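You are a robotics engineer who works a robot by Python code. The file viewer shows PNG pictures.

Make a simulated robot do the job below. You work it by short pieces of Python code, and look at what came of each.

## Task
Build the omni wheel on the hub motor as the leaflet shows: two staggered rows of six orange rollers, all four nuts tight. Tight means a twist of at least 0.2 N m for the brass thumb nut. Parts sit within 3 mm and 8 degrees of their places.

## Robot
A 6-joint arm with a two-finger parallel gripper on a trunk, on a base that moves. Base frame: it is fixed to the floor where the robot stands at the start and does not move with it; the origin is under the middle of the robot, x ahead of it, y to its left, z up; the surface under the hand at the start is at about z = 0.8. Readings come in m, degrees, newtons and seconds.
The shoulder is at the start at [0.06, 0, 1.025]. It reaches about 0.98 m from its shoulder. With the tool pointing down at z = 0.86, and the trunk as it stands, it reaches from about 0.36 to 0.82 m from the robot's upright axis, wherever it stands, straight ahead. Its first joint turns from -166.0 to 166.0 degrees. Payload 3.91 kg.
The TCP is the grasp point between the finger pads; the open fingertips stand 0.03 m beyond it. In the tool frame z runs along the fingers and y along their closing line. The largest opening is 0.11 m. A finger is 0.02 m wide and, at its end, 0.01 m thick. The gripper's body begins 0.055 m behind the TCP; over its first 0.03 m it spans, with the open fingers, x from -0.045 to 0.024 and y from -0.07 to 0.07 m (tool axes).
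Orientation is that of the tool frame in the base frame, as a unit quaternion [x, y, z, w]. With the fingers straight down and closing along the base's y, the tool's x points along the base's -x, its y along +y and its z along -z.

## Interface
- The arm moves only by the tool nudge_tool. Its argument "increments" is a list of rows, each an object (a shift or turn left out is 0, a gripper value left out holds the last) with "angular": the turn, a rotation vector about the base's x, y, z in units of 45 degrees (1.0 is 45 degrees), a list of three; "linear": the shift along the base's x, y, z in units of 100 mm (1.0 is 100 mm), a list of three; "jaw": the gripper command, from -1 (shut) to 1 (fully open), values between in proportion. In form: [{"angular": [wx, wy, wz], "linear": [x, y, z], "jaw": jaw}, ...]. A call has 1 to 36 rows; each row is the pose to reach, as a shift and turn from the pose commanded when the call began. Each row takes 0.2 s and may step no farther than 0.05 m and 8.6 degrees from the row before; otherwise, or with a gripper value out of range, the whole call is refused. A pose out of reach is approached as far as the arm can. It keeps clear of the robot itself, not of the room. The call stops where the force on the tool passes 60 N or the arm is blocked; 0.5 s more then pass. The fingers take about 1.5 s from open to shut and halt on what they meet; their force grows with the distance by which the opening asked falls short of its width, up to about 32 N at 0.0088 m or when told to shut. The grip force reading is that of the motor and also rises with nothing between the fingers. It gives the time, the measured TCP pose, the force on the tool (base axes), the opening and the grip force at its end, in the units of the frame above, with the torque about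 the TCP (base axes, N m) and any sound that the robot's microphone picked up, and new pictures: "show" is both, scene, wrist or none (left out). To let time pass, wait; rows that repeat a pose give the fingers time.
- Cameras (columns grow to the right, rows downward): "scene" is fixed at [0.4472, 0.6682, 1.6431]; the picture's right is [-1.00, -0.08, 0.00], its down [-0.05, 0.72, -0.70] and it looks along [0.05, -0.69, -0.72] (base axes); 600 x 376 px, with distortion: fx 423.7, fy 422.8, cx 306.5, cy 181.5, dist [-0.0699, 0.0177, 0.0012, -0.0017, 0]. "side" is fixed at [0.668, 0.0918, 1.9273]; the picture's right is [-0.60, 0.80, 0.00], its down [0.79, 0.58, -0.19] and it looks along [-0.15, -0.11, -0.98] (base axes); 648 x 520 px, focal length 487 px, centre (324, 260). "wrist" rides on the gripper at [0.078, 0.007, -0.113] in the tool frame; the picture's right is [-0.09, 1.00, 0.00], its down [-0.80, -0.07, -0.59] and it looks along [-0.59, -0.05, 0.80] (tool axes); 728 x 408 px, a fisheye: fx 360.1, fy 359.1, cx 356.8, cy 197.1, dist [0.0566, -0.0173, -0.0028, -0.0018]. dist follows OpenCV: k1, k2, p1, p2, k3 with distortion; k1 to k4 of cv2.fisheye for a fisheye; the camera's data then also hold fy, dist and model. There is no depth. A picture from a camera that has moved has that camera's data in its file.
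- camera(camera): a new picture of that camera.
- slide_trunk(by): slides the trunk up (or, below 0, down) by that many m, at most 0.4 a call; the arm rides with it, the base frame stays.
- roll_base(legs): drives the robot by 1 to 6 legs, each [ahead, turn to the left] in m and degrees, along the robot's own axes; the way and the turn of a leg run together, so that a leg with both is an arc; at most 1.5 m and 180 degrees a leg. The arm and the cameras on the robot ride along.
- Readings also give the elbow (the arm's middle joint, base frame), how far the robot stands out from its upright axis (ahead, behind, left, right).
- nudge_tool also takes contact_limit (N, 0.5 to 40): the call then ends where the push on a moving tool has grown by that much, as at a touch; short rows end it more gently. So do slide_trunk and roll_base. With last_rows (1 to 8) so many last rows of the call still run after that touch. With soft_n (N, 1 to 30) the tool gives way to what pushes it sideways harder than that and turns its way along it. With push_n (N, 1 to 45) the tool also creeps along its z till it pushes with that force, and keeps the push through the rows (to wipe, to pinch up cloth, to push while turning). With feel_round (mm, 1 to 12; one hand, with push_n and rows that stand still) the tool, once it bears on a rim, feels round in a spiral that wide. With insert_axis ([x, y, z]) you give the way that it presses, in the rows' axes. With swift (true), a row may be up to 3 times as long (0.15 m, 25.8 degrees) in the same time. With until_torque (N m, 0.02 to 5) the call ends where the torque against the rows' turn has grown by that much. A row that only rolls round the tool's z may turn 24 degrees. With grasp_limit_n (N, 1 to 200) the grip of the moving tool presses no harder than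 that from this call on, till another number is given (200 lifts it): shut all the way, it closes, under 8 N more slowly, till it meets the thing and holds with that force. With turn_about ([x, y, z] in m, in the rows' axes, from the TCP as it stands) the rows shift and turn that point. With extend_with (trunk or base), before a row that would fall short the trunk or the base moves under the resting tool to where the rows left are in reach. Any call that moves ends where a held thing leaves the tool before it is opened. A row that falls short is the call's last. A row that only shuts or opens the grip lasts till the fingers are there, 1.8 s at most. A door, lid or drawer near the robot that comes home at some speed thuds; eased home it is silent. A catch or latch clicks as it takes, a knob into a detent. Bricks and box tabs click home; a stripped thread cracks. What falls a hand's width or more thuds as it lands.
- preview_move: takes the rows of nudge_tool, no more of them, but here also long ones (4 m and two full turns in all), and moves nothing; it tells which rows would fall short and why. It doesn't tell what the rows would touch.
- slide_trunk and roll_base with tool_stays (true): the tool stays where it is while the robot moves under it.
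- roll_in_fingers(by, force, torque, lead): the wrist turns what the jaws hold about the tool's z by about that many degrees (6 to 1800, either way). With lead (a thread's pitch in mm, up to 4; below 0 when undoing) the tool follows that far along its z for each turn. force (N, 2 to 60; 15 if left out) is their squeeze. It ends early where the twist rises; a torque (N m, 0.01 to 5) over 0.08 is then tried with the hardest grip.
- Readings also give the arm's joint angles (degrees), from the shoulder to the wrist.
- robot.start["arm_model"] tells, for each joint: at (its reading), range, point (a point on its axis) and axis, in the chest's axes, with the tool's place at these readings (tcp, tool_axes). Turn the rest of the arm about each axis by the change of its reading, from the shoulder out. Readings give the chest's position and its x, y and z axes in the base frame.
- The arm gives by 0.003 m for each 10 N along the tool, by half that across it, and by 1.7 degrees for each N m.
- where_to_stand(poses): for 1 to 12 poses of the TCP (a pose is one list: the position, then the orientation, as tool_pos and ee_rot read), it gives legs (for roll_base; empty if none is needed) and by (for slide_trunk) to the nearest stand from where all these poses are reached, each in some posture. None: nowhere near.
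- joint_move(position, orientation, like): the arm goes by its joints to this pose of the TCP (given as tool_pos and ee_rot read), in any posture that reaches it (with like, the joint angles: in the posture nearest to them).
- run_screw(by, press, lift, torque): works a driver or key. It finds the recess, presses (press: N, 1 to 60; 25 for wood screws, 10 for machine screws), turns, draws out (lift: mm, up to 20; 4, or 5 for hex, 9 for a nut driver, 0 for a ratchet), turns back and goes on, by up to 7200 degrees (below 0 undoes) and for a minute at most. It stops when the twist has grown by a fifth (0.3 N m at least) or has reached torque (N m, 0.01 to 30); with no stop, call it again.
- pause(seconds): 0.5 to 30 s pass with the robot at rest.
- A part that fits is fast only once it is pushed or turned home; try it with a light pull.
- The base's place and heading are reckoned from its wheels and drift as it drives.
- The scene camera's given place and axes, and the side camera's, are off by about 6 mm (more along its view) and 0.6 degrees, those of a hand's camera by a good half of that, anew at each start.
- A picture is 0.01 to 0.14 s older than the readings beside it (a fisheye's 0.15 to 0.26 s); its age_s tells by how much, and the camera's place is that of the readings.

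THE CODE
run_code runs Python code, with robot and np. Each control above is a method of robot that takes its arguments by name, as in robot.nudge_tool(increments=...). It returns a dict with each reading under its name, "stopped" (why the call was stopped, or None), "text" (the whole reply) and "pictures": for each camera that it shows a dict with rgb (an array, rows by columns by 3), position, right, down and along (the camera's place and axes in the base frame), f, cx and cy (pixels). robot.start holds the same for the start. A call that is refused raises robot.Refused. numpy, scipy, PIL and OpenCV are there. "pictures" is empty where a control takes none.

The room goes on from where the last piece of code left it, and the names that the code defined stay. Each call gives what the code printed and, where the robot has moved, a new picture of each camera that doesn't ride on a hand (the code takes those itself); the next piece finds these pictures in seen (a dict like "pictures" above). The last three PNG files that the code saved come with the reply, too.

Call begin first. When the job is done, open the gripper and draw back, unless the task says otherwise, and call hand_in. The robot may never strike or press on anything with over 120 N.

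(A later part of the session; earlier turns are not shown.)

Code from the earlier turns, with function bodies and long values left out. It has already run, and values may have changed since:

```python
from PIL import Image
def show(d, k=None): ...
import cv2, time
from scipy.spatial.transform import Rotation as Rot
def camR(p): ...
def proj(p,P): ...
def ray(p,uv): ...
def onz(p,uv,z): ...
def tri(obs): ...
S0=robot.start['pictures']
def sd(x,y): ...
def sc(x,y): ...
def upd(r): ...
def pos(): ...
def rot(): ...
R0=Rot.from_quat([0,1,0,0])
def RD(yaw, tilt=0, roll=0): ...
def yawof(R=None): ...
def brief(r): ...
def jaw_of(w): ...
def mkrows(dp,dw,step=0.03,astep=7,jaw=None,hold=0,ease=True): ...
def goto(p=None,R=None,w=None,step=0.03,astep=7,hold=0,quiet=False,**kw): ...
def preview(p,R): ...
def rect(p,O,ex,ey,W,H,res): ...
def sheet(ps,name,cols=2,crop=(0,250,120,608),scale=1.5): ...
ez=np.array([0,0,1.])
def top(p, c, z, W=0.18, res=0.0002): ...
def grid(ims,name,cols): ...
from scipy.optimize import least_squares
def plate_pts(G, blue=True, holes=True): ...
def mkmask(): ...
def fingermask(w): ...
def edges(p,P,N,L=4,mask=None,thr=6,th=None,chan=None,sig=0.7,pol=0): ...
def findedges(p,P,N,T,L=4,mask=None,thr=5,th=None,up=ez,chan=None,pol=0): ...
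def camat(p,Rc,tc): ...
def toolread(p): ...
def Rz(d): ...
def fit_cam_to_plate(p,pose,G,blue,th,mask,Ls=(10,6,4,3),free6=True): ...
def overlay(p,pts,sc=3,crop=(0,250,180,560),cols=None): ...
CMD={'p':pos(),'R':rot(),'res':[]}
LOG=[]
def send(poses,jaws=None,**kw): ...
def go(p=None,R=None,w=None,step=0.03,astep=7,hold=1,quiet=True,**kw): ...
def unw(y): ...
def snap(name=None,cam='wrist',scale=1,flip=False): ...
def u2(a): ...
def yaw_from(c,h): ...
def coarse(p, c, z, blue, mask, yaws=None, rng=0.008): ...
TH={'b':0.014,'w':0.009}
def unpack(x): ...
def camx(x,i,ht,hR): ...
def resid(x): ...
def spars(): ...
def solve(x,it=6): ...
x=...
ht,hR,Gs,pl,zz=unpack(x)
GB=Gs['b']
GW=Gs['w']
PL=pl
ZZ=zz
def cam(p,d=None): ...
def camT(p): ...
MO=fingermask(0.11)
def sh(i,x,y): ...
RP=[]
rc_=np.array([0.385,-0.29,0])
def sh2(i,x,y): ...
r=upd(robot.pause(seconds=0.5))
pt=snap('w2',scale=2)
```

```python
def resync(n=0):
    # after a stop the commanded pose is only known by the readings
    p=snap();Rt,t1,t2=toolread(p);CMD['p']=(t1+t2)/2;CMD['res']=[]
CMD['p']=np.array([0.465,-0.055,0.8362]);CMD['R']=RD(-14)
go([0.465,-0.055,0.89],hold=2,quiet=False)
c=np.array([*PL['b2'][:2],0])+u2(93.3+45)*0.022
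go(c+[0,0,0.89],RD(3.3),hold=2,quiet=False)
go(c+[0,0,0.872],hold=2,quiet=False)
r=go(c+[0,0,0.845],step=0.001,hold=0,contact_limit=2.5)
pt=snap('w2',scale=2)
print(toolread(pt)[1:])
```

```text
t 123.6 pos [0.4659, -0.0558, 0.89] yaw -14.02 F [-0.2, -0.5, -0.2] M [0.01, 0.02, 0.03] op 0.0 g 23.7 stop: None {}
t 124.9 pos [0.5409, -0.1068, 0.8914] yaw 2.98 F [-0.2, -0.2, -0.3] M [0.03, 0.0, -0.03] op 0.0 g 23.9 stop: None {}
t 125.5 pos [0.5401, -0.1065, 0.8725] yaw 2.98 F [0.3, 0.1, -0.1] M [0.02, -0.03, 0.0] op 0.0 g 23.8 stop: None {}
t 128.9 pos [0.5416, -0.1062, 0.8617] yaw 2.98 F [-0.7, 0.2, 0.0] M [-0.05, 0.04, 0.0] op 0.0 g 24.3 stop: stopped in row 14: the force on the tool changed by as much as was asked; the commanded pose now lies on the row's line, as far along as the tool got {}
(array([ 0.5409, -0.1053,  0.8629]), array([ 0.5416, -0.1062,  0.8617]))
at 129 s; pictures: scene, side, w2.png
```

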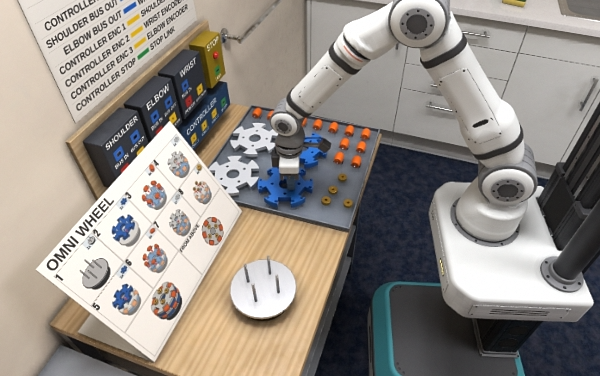

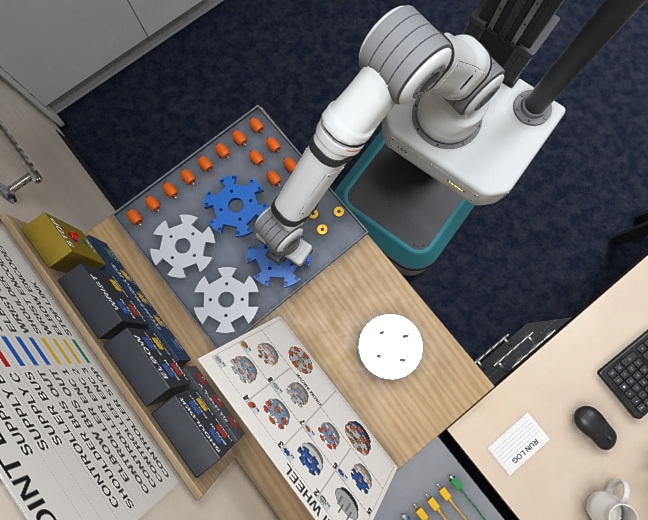

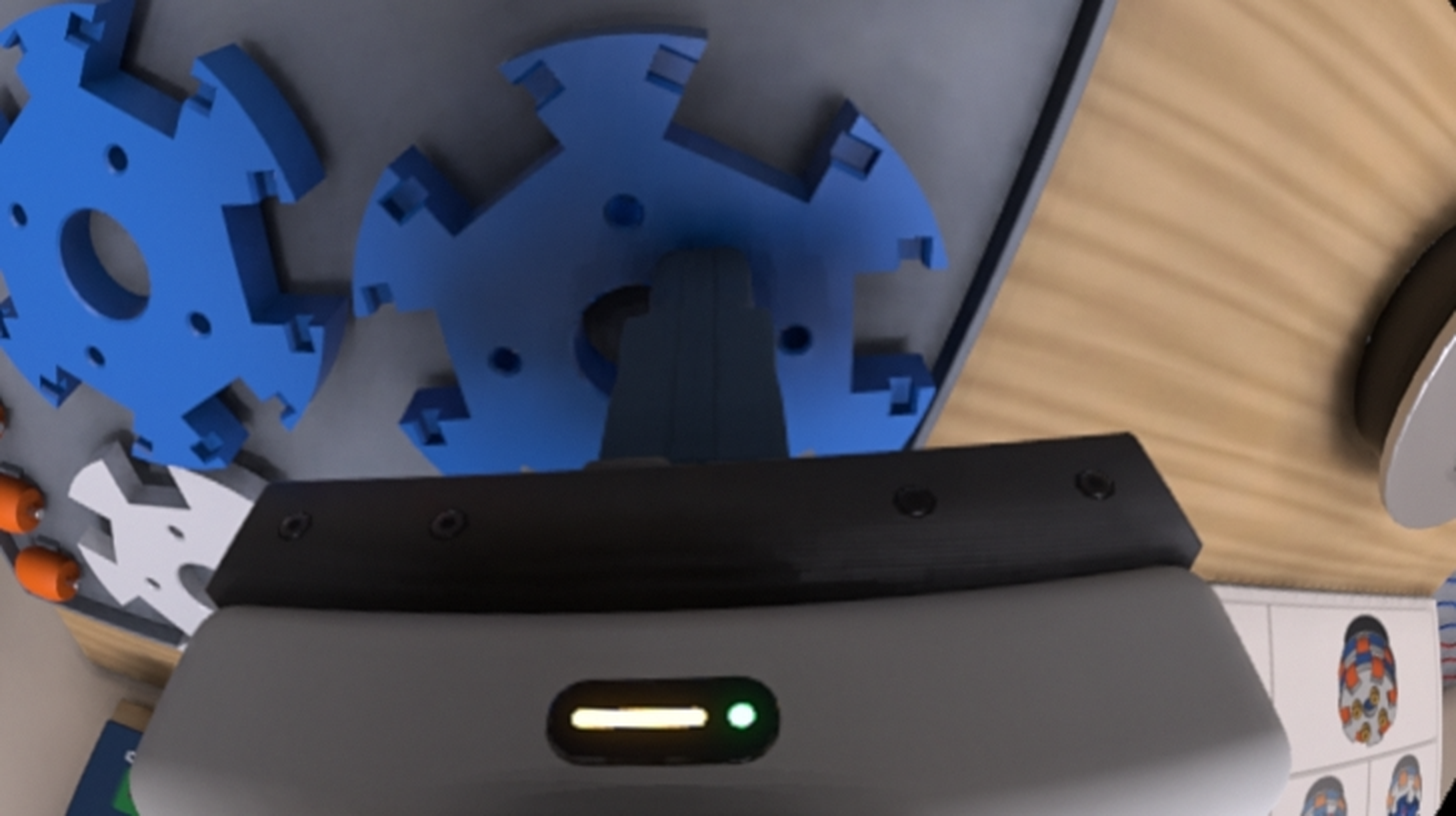

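```python
CMD['p']=np.array([*c[:2],0.8623]);CMD['R']=RD(3.3)
go(c+[0,0,0.92],hold=2,quiet=False)
go([0.46,-0.10,0.95],RD(-14),w=0.11,hold=8,quiet=False)
pn=snap('w',scale=2)
go([0.55,0.2,1.0],RD(-17.4),hold=2,quiet=False)
s1=snap(cam='side')
a=S0['side']['rgb'][90:290,100:400];b=s1['rgb'][90:290,100:400]
grid([cv2.resize(v,None,fx=3,fy=3,interpolation=cv2.INTER_CUBIC) for v in(a,b,np.clip(abs(a.astype(int)-b)*2,0,255).astype(np.uint8))],'t',2)
```

```text
t 129.8 pos [0.5428, -0.1047, 0.9188] yaw 2.98 F [0.1, 0.2, 0.2] M [0.02, -0.01, -0.01] op 0.0 g 23.8 stop: None {}
t 132.0 pos [0.4592, -0.099, 0.9487] yaw -14.25 F [0.7, -0.2, -0.6] M [-0.01, 0.0, 0.0] op 0.1101 g 0.0 stop: None {}
t 135.0 pos [0.5508, 0.1999, 0.9989] yaw -17.38 F [-0.2, 0.1, 0.2] M [-0.03, -0.01, 0.01] op 0.1101 g 0.1 stop: None {}
at 135 s; pictures: scene, side, w.png, t.png
```

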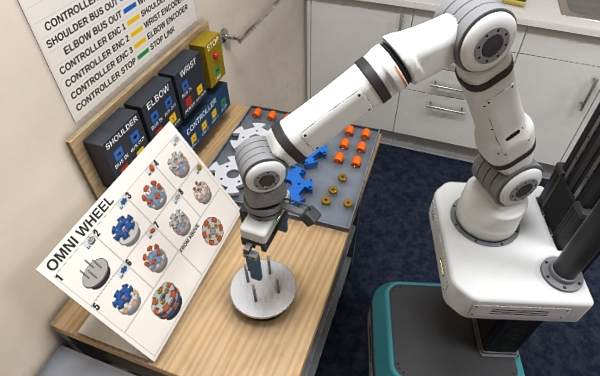

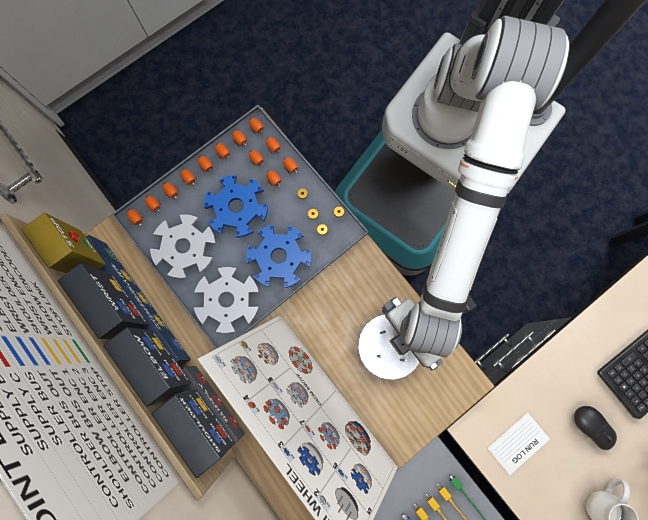

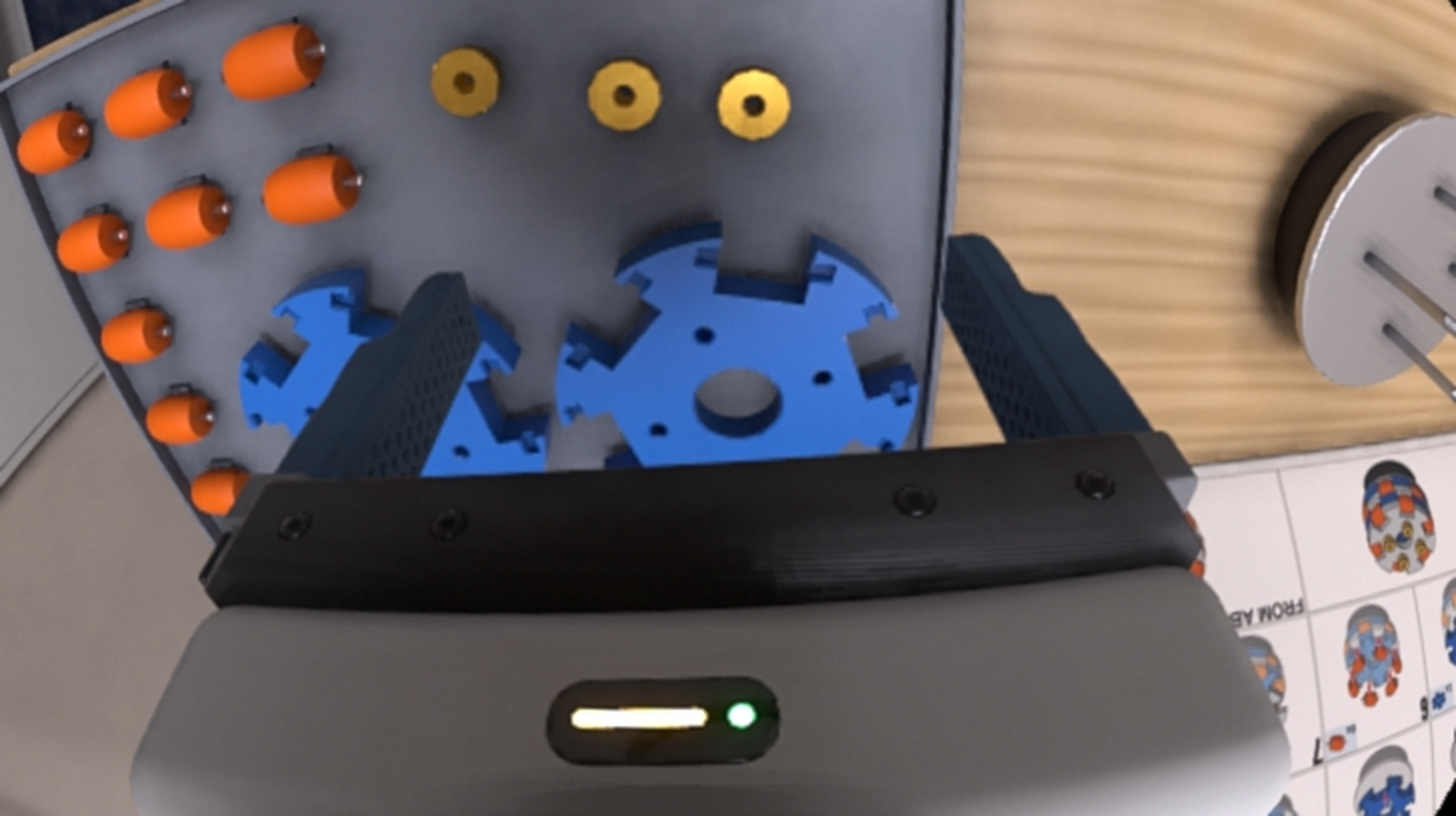

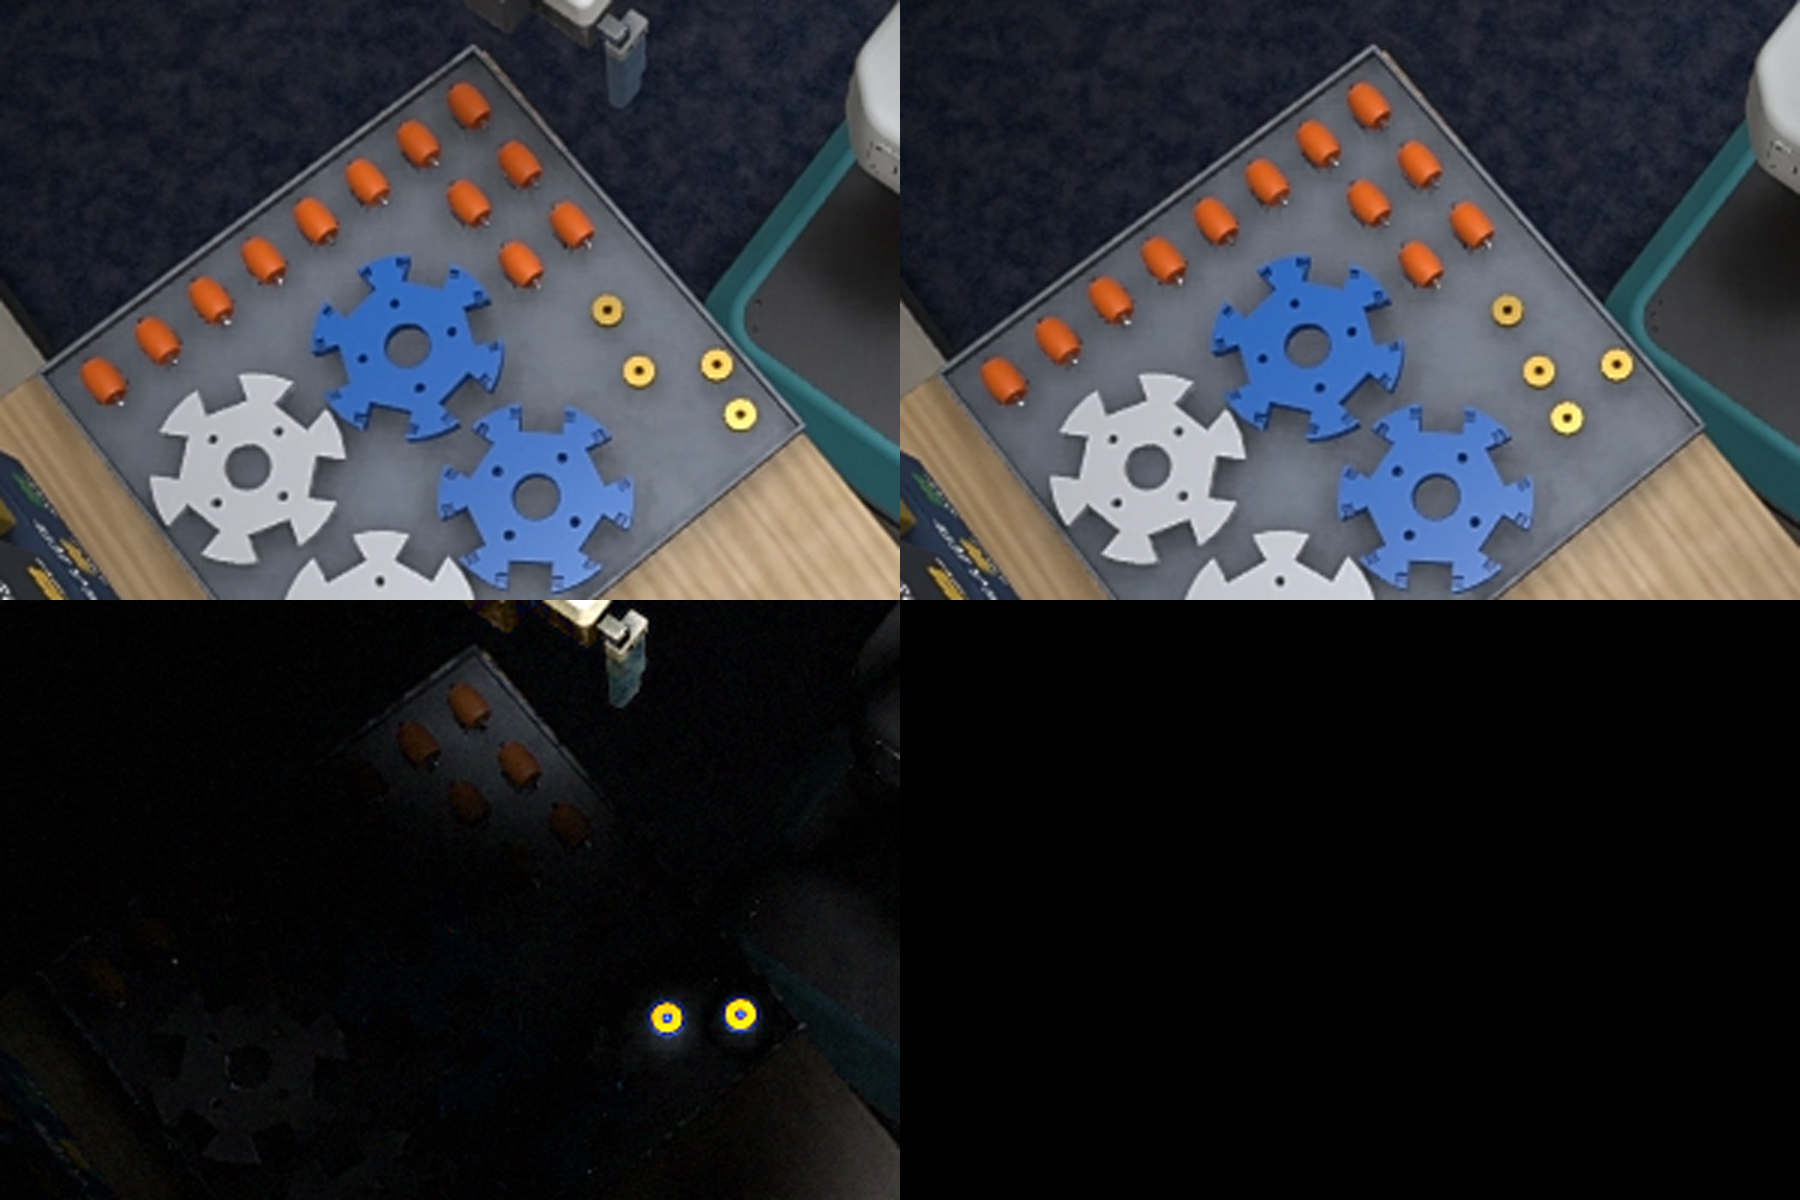

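```python
def send(poses,jaws=None,**kw):
    rows=[]
    for i,(p,R) in enumerate(poses):
        row={'linear':[float(v) for v in (np.array(p)-CMD['p'])/0.1],'angular':[float(v) for v in np.degrees((R*CMD['R'].inv()).as_rotvec())/45]}
        if jaws is not None and jaws[i] is not None: row['jaw']=jaw_of(jaws[i])
        rows.append(row)
    r=upd(robot.nudge_tool(increments=rows,**kw))
    special=any(k in kw for k in('push_n','soft_n','feel_round'))
    if r['stopped'] and "row's line" in r['stopped'] and not special:
        a=CMD['p'];d=np.array(poses[-1][0])-a
        if np.linalg.norm(d)>1e-6:
            s=np.clip((pos()-a)@d/(d@d),0,1);CMD['p']=a+s*d;CMD['R']=Rot.from_rotvec((poses[-1][1]*CMD['R'].inv()).as_rotvec()*s)*CMD['R']
        else: CMD['R']=rot()
        CMD['res']=[]
    elif special or r['stopped'] or np.linalg.norm(pos()-poses[-1][0])>0.006:
        if not special: print('!! off target',pos()-poses[-1][0]);print(r['text'])
        CMD['p']=pos();CMD['R']=rot();CMD['res']=[]
    else:
        CMD['p']=np.array(poses[-1][0],float);CMD['R']=poses[-1][1]
        CMD['res'].append(np.r_[pos()-CMD['p'],(CMD['R'].inv()*rot()).as_rotvec()])
    for line in r['text'].split('\n'):
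        if any(k in line for k in('sound','heard','thud','click')): print('>>',line)
    LOG.append((CMD['p'].copy(),CMD['R'],r))
    return r
def rezero(ps=(),minn=4):
    res=list(CMD['res'])
    for p in ps:
        Rt,t1,t2=toolread(p);res.append(np.r_[t1-p['cp'],(p['cR'].inv()*Rt).as_rotvec()])
    if len(res)<minn: return
    res=np.array(res);op=res[:,:3].mean(0);oR=Rot.from_rotvec(res[:,3:].mean(0))
    print('rezero',len(res),(op*1e3).round(2),np.degrees(oR.as_rotvec()).round(2))
    CMD['p']=CMD['p']+op;CMD['R']=CMD['R']*oR;CMD['res']=[]
    for p in ps: p['cp']=p['cp']+op;p['cR']=p['cR']*oR
HUB=np.array([0.5735,0.2037,0.845]);HY=-17.4
HP2=[]
for yaw,tl in [(-17.4,0),(27.6,0),(72.6,0),(117.6,0),(162.6,0),(72.6,20),(-17.4,20),(-62.4,0),(-107.4,0),(-17.4,0)]:
    R=RD(yaw,tl);t=HUB+[0,0,0.035]+R.apply([0.012,0,-0.078])
    go(t,R,hold=3);HP2.append(snap())
rezero(HP2)
sheet(HP2[:8],'h',cols=2,scale=2,crop=(0,240,170,560))
```

```text
rezero 23 [ 0.04  0.33 -1.23] [ 0.01 -0.04 -0.01]
at 159 s; pictures: scene, side, h.png
```

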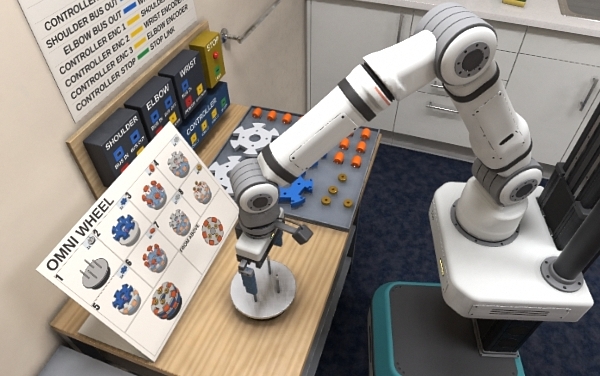

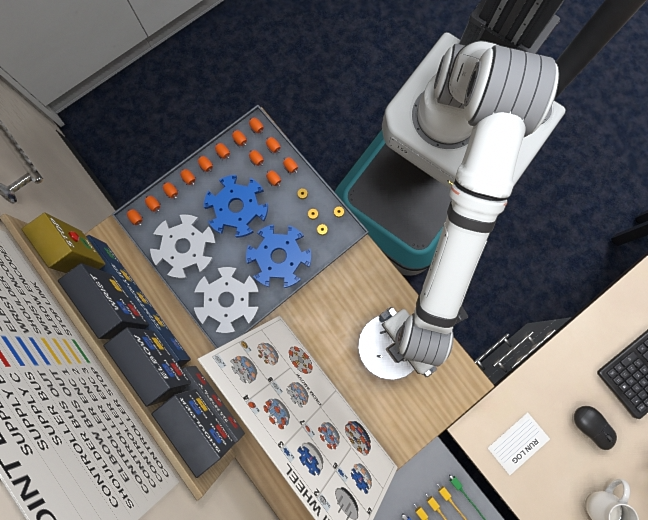

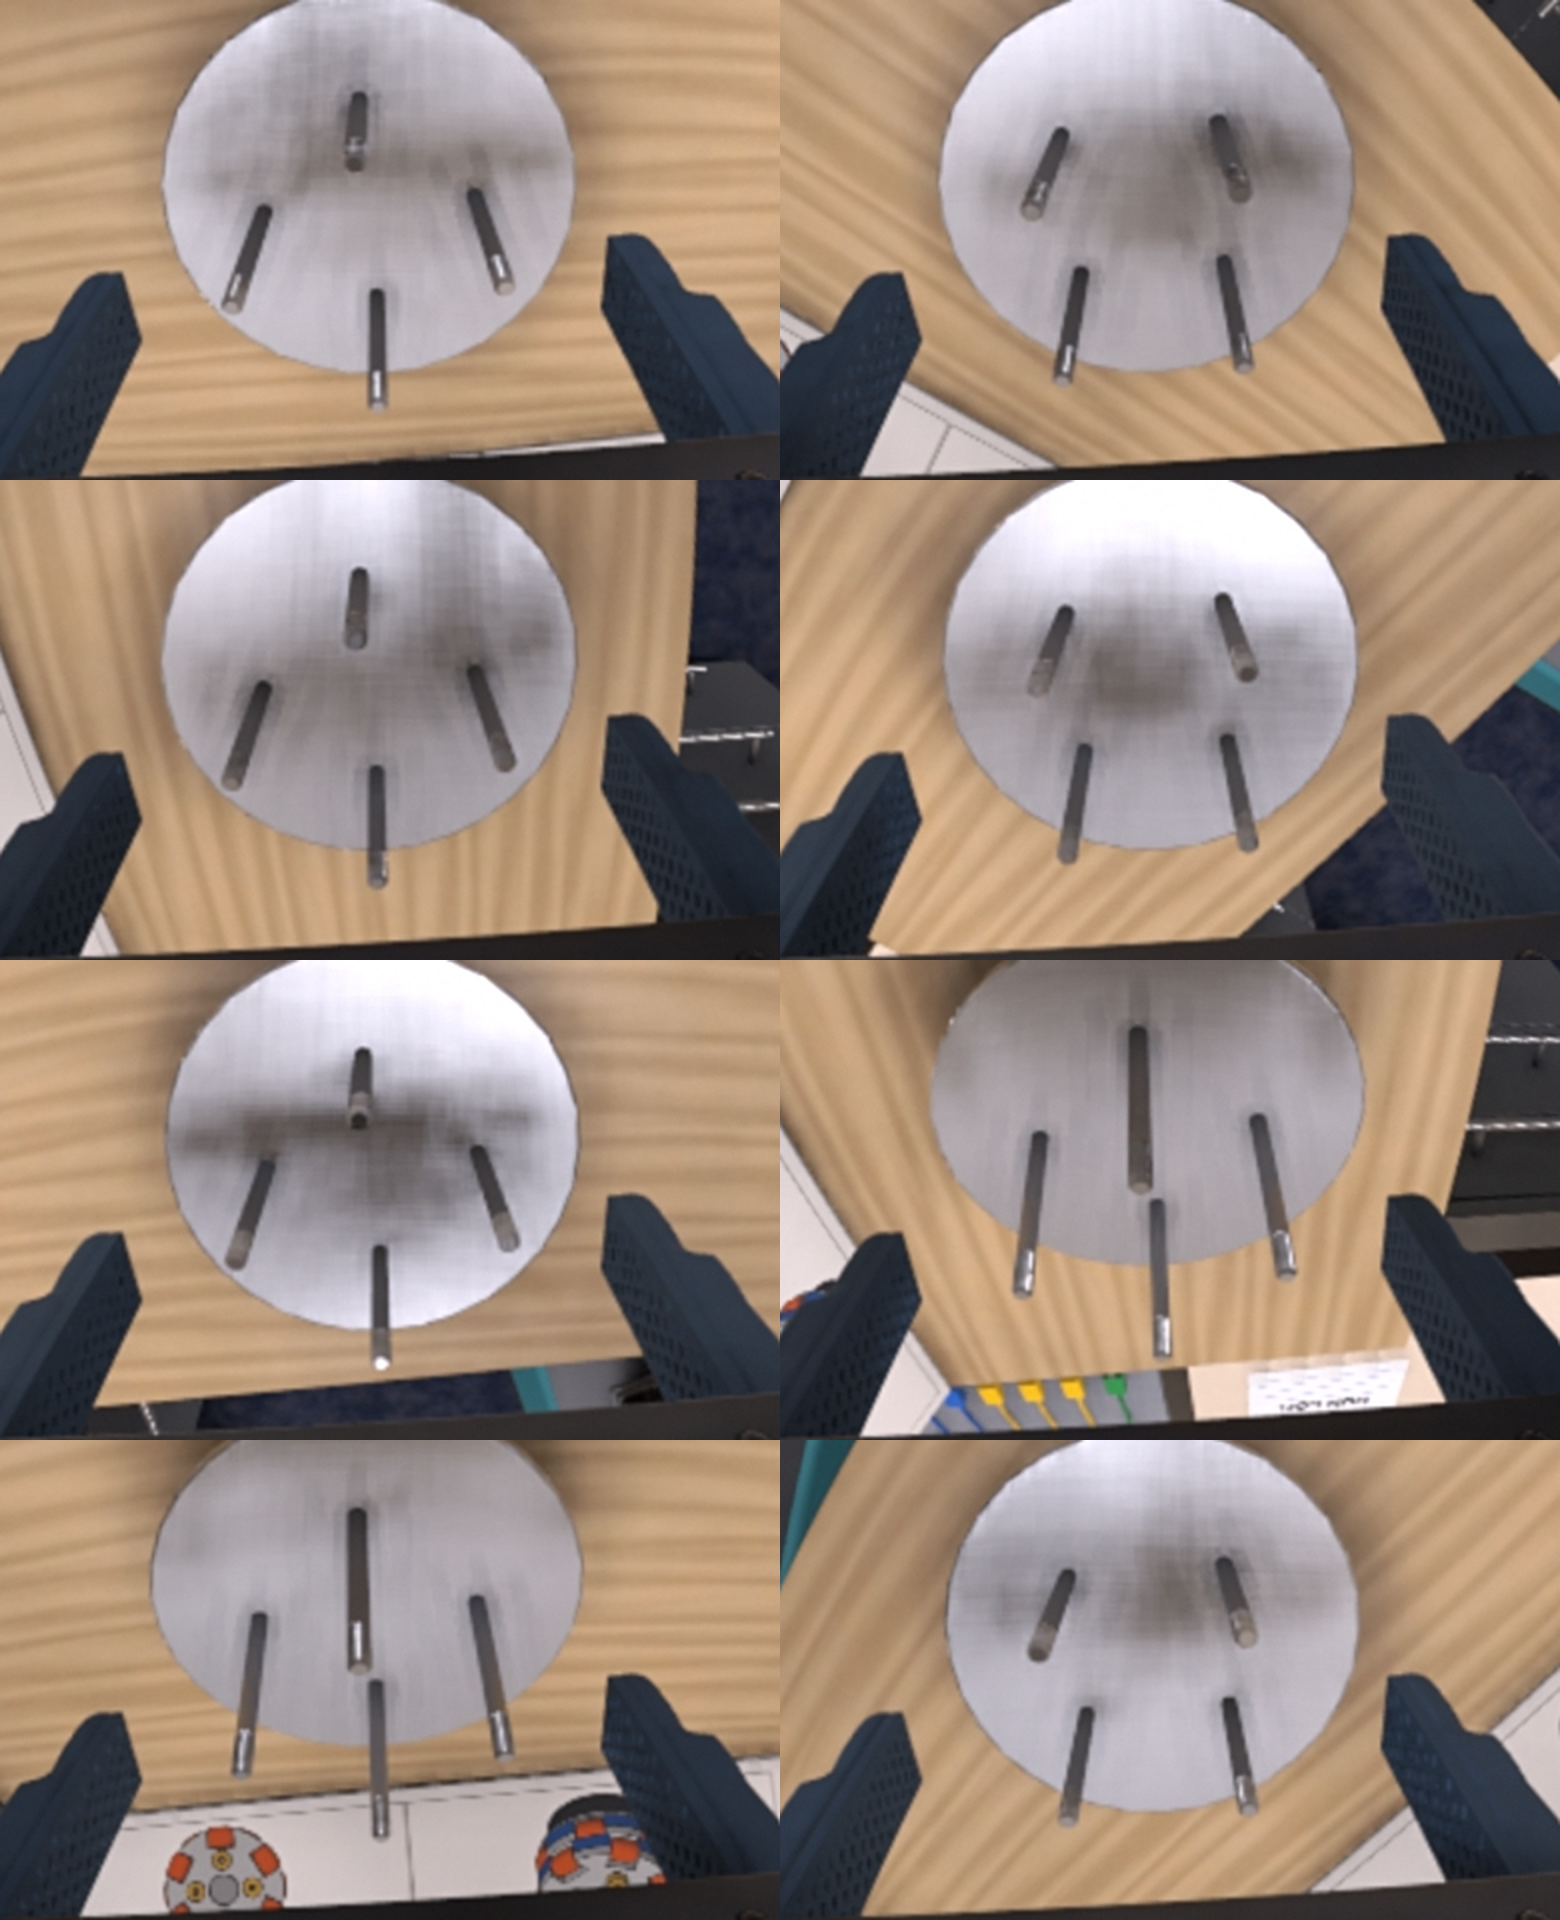

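```python
HM=dict(x=0.5735,y=0.2037,z=0.8445,yaw=-17.4,Rd=0.0715,rs=0.003,L=0.064,rh=0.036)
def hub_pts(H,q,z0=0.006,disc=True):
    P=[];N=[];T=[];K=[];c=np.array([H['x'],H['y'],H['z']])
    if disc:
        for a in range(0,360,6): u=u2(a);P.append(c+u*H['Rd']);N.append(u);T.append(np.cross(ez,u));K.append(0)
    for k in range(4):
        s=c+u2(H['yaw']+90*k)*H['rh'];v=s-q['position'];v[2]=0;v/=np.linalg.norm(v);w=np.cross(ez,v)
        for z in np.linspace(z0,0.060,12):
            for sg in(-1,1): P.append(s+ez*z+sg*w*H['rs']);N.append(sg*w);T.append(ez);K.append(1)
        if disc:
            for a in(-40,0,40): u=-Rz(a).apply(v);P.append(s+u*H['rs']);N.append(u);T.append(np.cross(ez,u));K.append(2)
        for a in(-30,0,30): u=Rz(a).apply(v);P.append(s+u*H['rs']*0.85+ez*H['L']);N.append(u);T.append(np.cross(ez,u));K.append(3)
    return np.array(P),np.array(N),np.array(T),np.array(K)
hk=list(HM)
def hubunp(x): return {k:HM[k]+x[i]*(1 if k=='yaw' else 1e-3) for i,k in enumerate(hk)}
xh=np.zeros(8+6*len(HP2))
for L in(5,3,2):
    H=hubunp(xh);obs=[]
    for i,p in enumerate(HP2):
        q=cam(p,xh[8+6*i:14+6*i]);P,N,T,K=hub_pts(H,q);obs.append(findedges(q,P,N,T,L,MO)+(q,))
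    def f(x):
        H=hubunp(x);o=[]
        for i,p in enumerate(HP2):
            d=x[8+6*i:14+6*i];q=cam(p,d);m,n,ok,q0=obs[i];P=hub_pts(H,q0)[0]
            e=((proj(q,P[ok])-m[ok])*n[ok]).sum(1)/0.7
            o+= [np.sign(e)*np.sqrt(0.5*np.log1p(e*e/0.5)),d[:3]/0.4,d[3:]/0.12]
        return np.concatenate(o)
    o=least_squares(f,xh,max_nfev=12);xh=o.x;print(hubunp(xh),(o.fun**2).mean())
print(xh[8:].reshape(-1,6).round(2))
HM=hubunp(xh)
grid([overlay(HP2[i],[proj(cam(HP2[i],xh[8+6*i:14+6*i]),hub_pts(HM,obs[i][3])[0]),obs[i][0][obs[i][2]]],sc=4,crop=(0,220,240,470)) for i in(0,6)],'t',2)
```

```text
{'x': np.float64(0.5737192169991904), 'y': np.float64(0.20335203783981964), 'z': np.float64(0.8425152676170259), 'yaw': np.float64(-17.3827091076387), 'Rd': np.float64(0.07059937095097908), 'rs': np.float64(0.0028401559252561213), 'L': np.float64(0.06703560322798793), 'rh': np.float64(0.036049976689625084)} 0.24969123651624647
{'x': np.float64(0.573721392968625), 'y': np.float64(0.20335799244404593), 'z': np.float64(0.8424417425587737), 'yaw': np.float64(-17.38188359689052), 'Rd': np.float64(0.07060918108794764), 'rs': np.float64(0.0028422657647720804), 'L': np.float64(0.06720877920695154), 'rh': np.float64(0.03605645186852841)} 0.1676963783337996
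{'x': np.float64(0.5737168199173714), 'y': np.float64(0.20335695869912013), 'z': np.float64(0.8424601478724254), 'yaw': np.float64(-17.38118221010495), 'Rd': np.float64(0.0706033391132258), 'rs': np.float64(0.0028446031218736212), 'L': np.float64(0.0671908994626487), 'rh': np.float64(0.03605452366790952)} 0.157193732670369
[[-0.14  0.05  0.01  0.04  0.04 -0.07]
 [ 0.13  0.37 -0.46  0.23  0.05 -0.07]
 [ 0.02 -0.12 -0.17  0.14  0.05  0.14]
 [ 0.13  0.04  0.08  0.04  0.13  0.06]
 [-0.   -0.03  0.17  0.05  0.05  0.08]
 [ 0.51 -0.2  -0.23 -0.02 -0.04 -0.1 ]
 [ 0.03 -0.4   0.14 -0.09 -0.03 -0.1 ]
 [-0.24 -0.2   0.04 -0.19  0.09  0.01]
 [-0.38  0.35  0.37  0.08  0.11  0.01]
 [-0.06  0.15  0.03  0.05  0.09 -0.02]]
at 159 s; pictures: t.png
```

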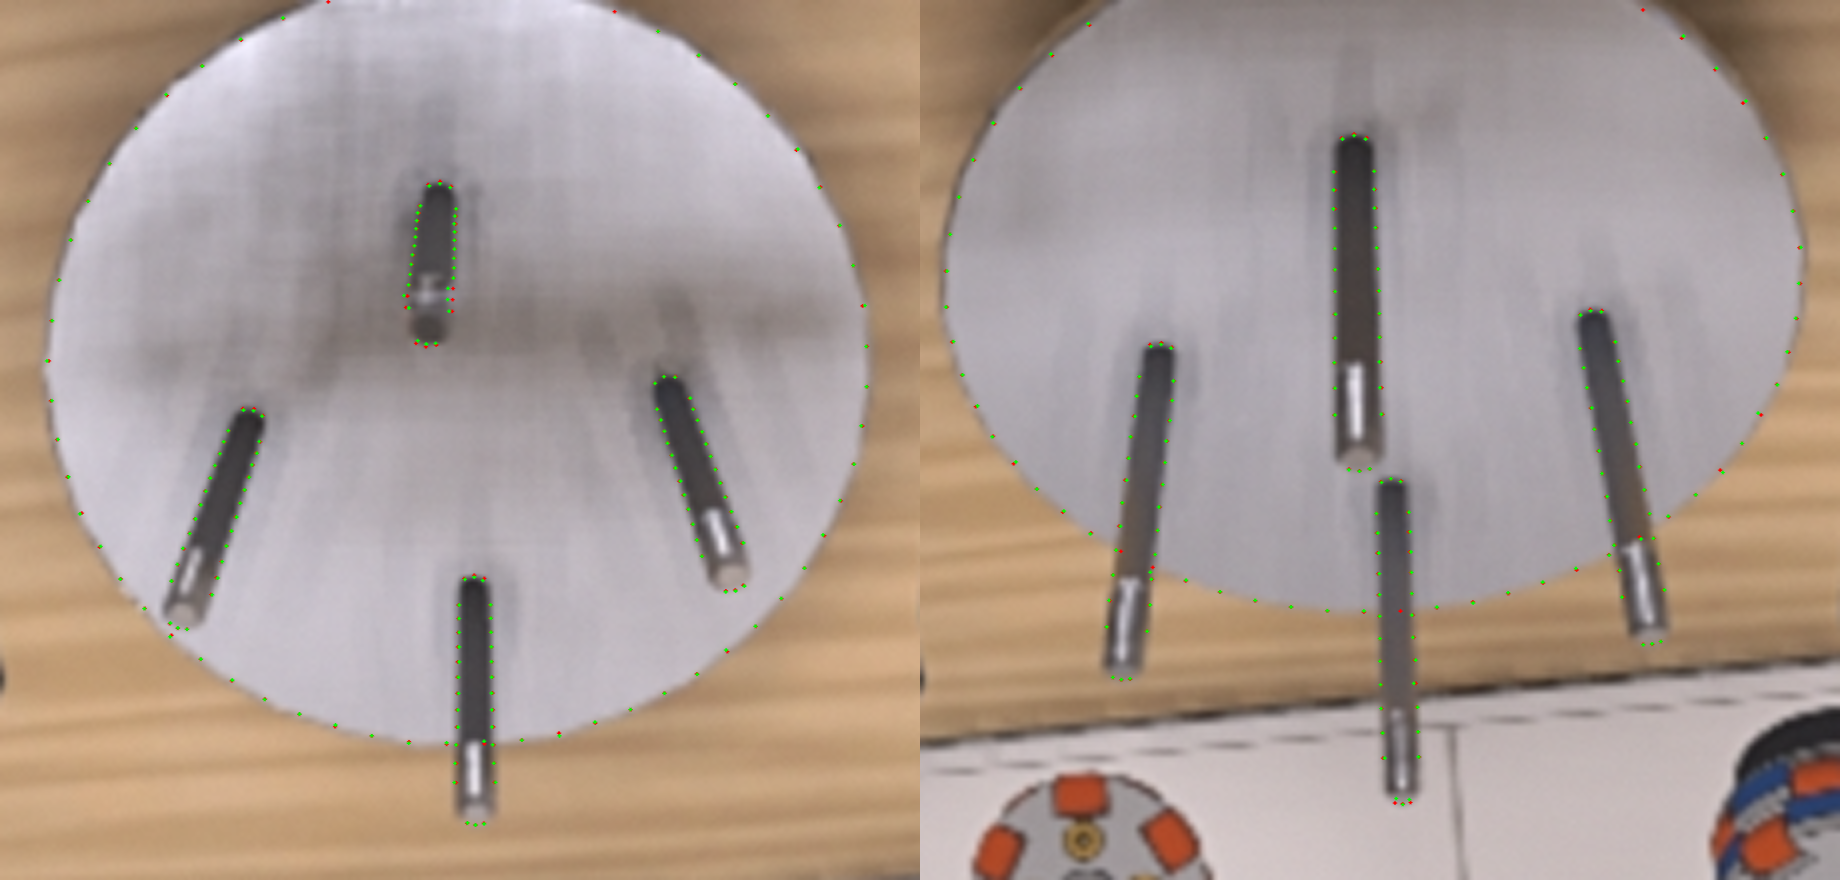

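```python
TH={'b':0.016,'w':0.0108}
HUB=np.array([HM['x'],HM['y'],HM['z']]);HY=HM['yaw']
def fitplate(q,pose,kind,mask,Ls=(6,4,3,2.5),tilt=False,zs=None,sel=None,show=None,up=None):
    Gx=GB if kind=='b' else GW;P,N,K=plate_pts(Gx,kind=='b');T=np.cross(ez,N);R,t=pose;t0=t.copy()
    for L in Ls:
        m,n,ok=findedges(q,R.apply(P)+t,R.apply(N),R.apply(T),L,mask,th=TH[kind],up=R.apply(ez))
        if L>4: ok&=K<4
        if sel is not None: ok&=sel(P,K)
        dof=np.array([1,1,1]) if (tilt and L<=4) else np.array([0,0,1])
        def f(x):
            RR=R*Rot.from_rotvec(x[3:]*1e-2*dof)
            return np.r_[((proj(q,RR.apply(P[ok])+t+x[:3]*1e-3)-m[ok])*n[ok]).sum(1),x*0.01,0 if zs is None else ((t[2]-t0[2])*1e3+x[2])*zs]
        o=least_squares(f,np.zeros(6),loss='cauchy',f_scale=max(0.4,L/6));x_=o.x
        R=R*Rot.from_rotvec(x_[3:]*1e-2*dof);t=t+x_[:3]*1e-3
    if show: Image.fromarray(overlay(q,[proj(q,R.apply(P)+t),m[ok]],sc=3,crop=(0,250,130,610))).save(show+'.png')
    return R,t,int(ok.sum()),round(float(np.median(abs(o.fun[:-7]))),2)
def lookplate(nm,show='f'):
    p=snap();q=cam(p);mk=fingermask(p['op'])
    R,t,n,e=fitplate(q,(Rz(PL[nm][2]),np.array([*PL[nm][:2],ZZ[nm[0]]])),nm[0],mk,show=show)
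    print(nm,t,R.as_euler('xyz',degrees=True)[2].round(2),n,e);return t,R.as_euler('xyz',degrees=True)[2]
go([*HUB[:2],1.0])
c=np.array([*PL['b2'][:2],0]);yw=PL['b2'][2]-90
go(c+[0,0,0.97],RD(yw))
go(c+[0,0,0.90],hold=3)
t,y=lookplate('b2')
go([t[0],t[1],0.87],RD(y-90),hold=3)
t,y=lookplate('b2')
r=go([t[0],t[1],0.8486],RD(y-90),step=0.004,hold=2,contact_limit=4,quiet=False)
t,y=lookplate('b2')
```

```text
b2 [ 0.5584 -0.12    0.8337] 93.39 196 0.19
b2 [ 0.5592 -0.1202  0.8328] 93.54 188 0.25
t 166.9 pos [0.5597, -0.1209, 0.8476] yaw 3.67 F [0.4, -0.4, 0.2] M [0.03, 0.0, 0.02] op 0.1101 g 0.0 stop: None {}
b2 [ 0.5588 -0.1202  0.8328] 93.2 128 0.34
at 167 s; pictures: scene, side, f.png
```

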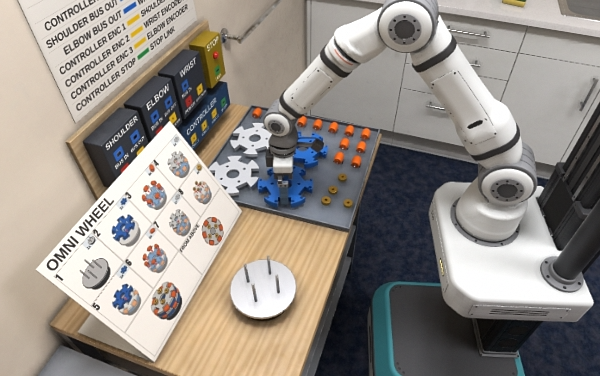

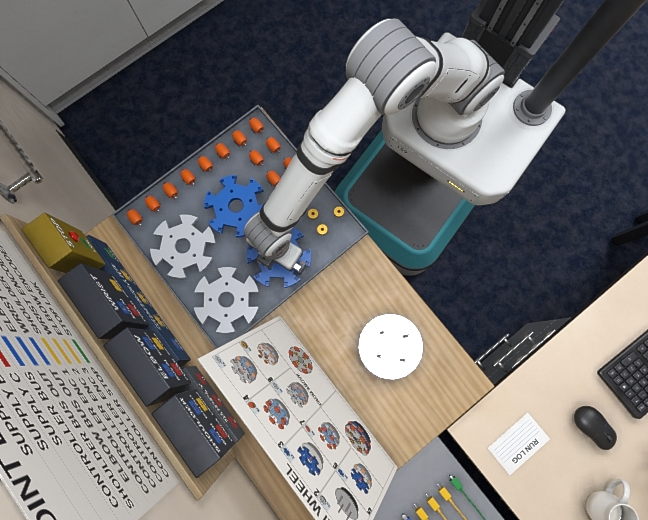

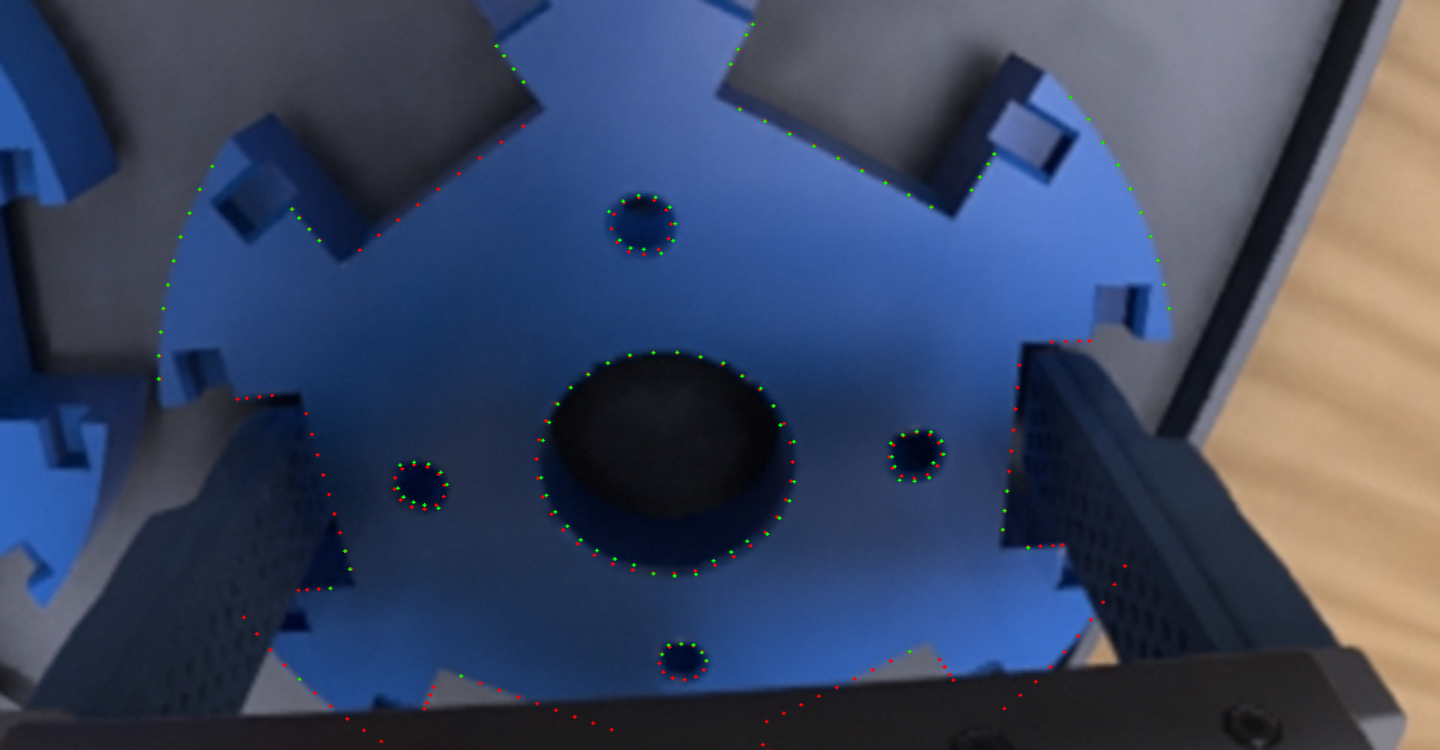

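```python
def grip(w,n=1,**kw):
    r=send([(CMD['p'].copy(),CMD['R'])]*n,[w]*n,**kw);brief(r);return r
def wait(s=0.6):
    r=upd(robot.pause(seconds=s));return np.array(r['mean force'])
def inhand(kind,R,t,show='f',Ls=(6,4,3,2.5),mask=None):
    p=snap();q=camT(p);mk=fingermask(p['op']) if mask is None else mask
    R,t,n,e=fitplate(q,(R,t),kind,mk,Ls=Ls,tilt=True,show=show)
    print('in hand',(t*1e3).round(2),(R0*R).as_euler('xyz',degrees=True).round(2),n,e);return R,t,p
Rw=Rz(y);tw=t.copy()
Rh=CMD['R'].inv()*Rw;th_=CMD['R'].inv().apply(tw-CMD['p'])
print('F0',wait())
grip(0.0,n=1)
grip(0.0,n=3)
Rh,th_,p=inhand('b',Rh,th_)
go(CMD['p']+[0,0,0.02],step=0.005,hold=2,quiet=False)
go(CMD['p']+[0,0,0.10],step=0.02,hold=2,quiet=False)
print('F1',wait())
Rh,th_,p=inhand('b',Rh,th_)
```

```text
F0 [ 0.05 -0.46  0.  ]
t 169.1 pos [0.5601, -0.1208, 0.8471] yaw 3.67 F [0.5, 0.7, -0.2] M [0.0, -0.02, 0.02] op 0.0999 g 31.6 stop: None {}
t 169.8 pos [0.5594, -0.1209, 0.848] yaw 3.67 F [-0.5, 0.3, 0.0] M [0.0, 0.01, -0.03] op 0.0999 g 32.3 stop: None {}
in hand [ 0.74  0.14 15.48] [ 0.36 -0.03 89.67] 131 0.29
t 171.3 pos [0.5593, -0.1209, 0.8689] yaw 3.67 F [-0.2, 0.6, -3.1] M [-0.02, -0.01, 0.0] op 0.0999 g 31.9 stop: None {}
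t 173.5 pos [0.5584, -0.1212, 0.9686] yaw 3.67 F [0.1, 0.1, -2.8] M [-0.01, 0.02, 0.01] op 0.0999 g 32.1 stop: None {}
F1 [ 0.18 -0.13 -2.59]
in hand [ 0.71  0.03 15.45] [ 0.07 -0.25 89.59] 126 0.3
at 174 s; pictures: scene, side, f.png
```

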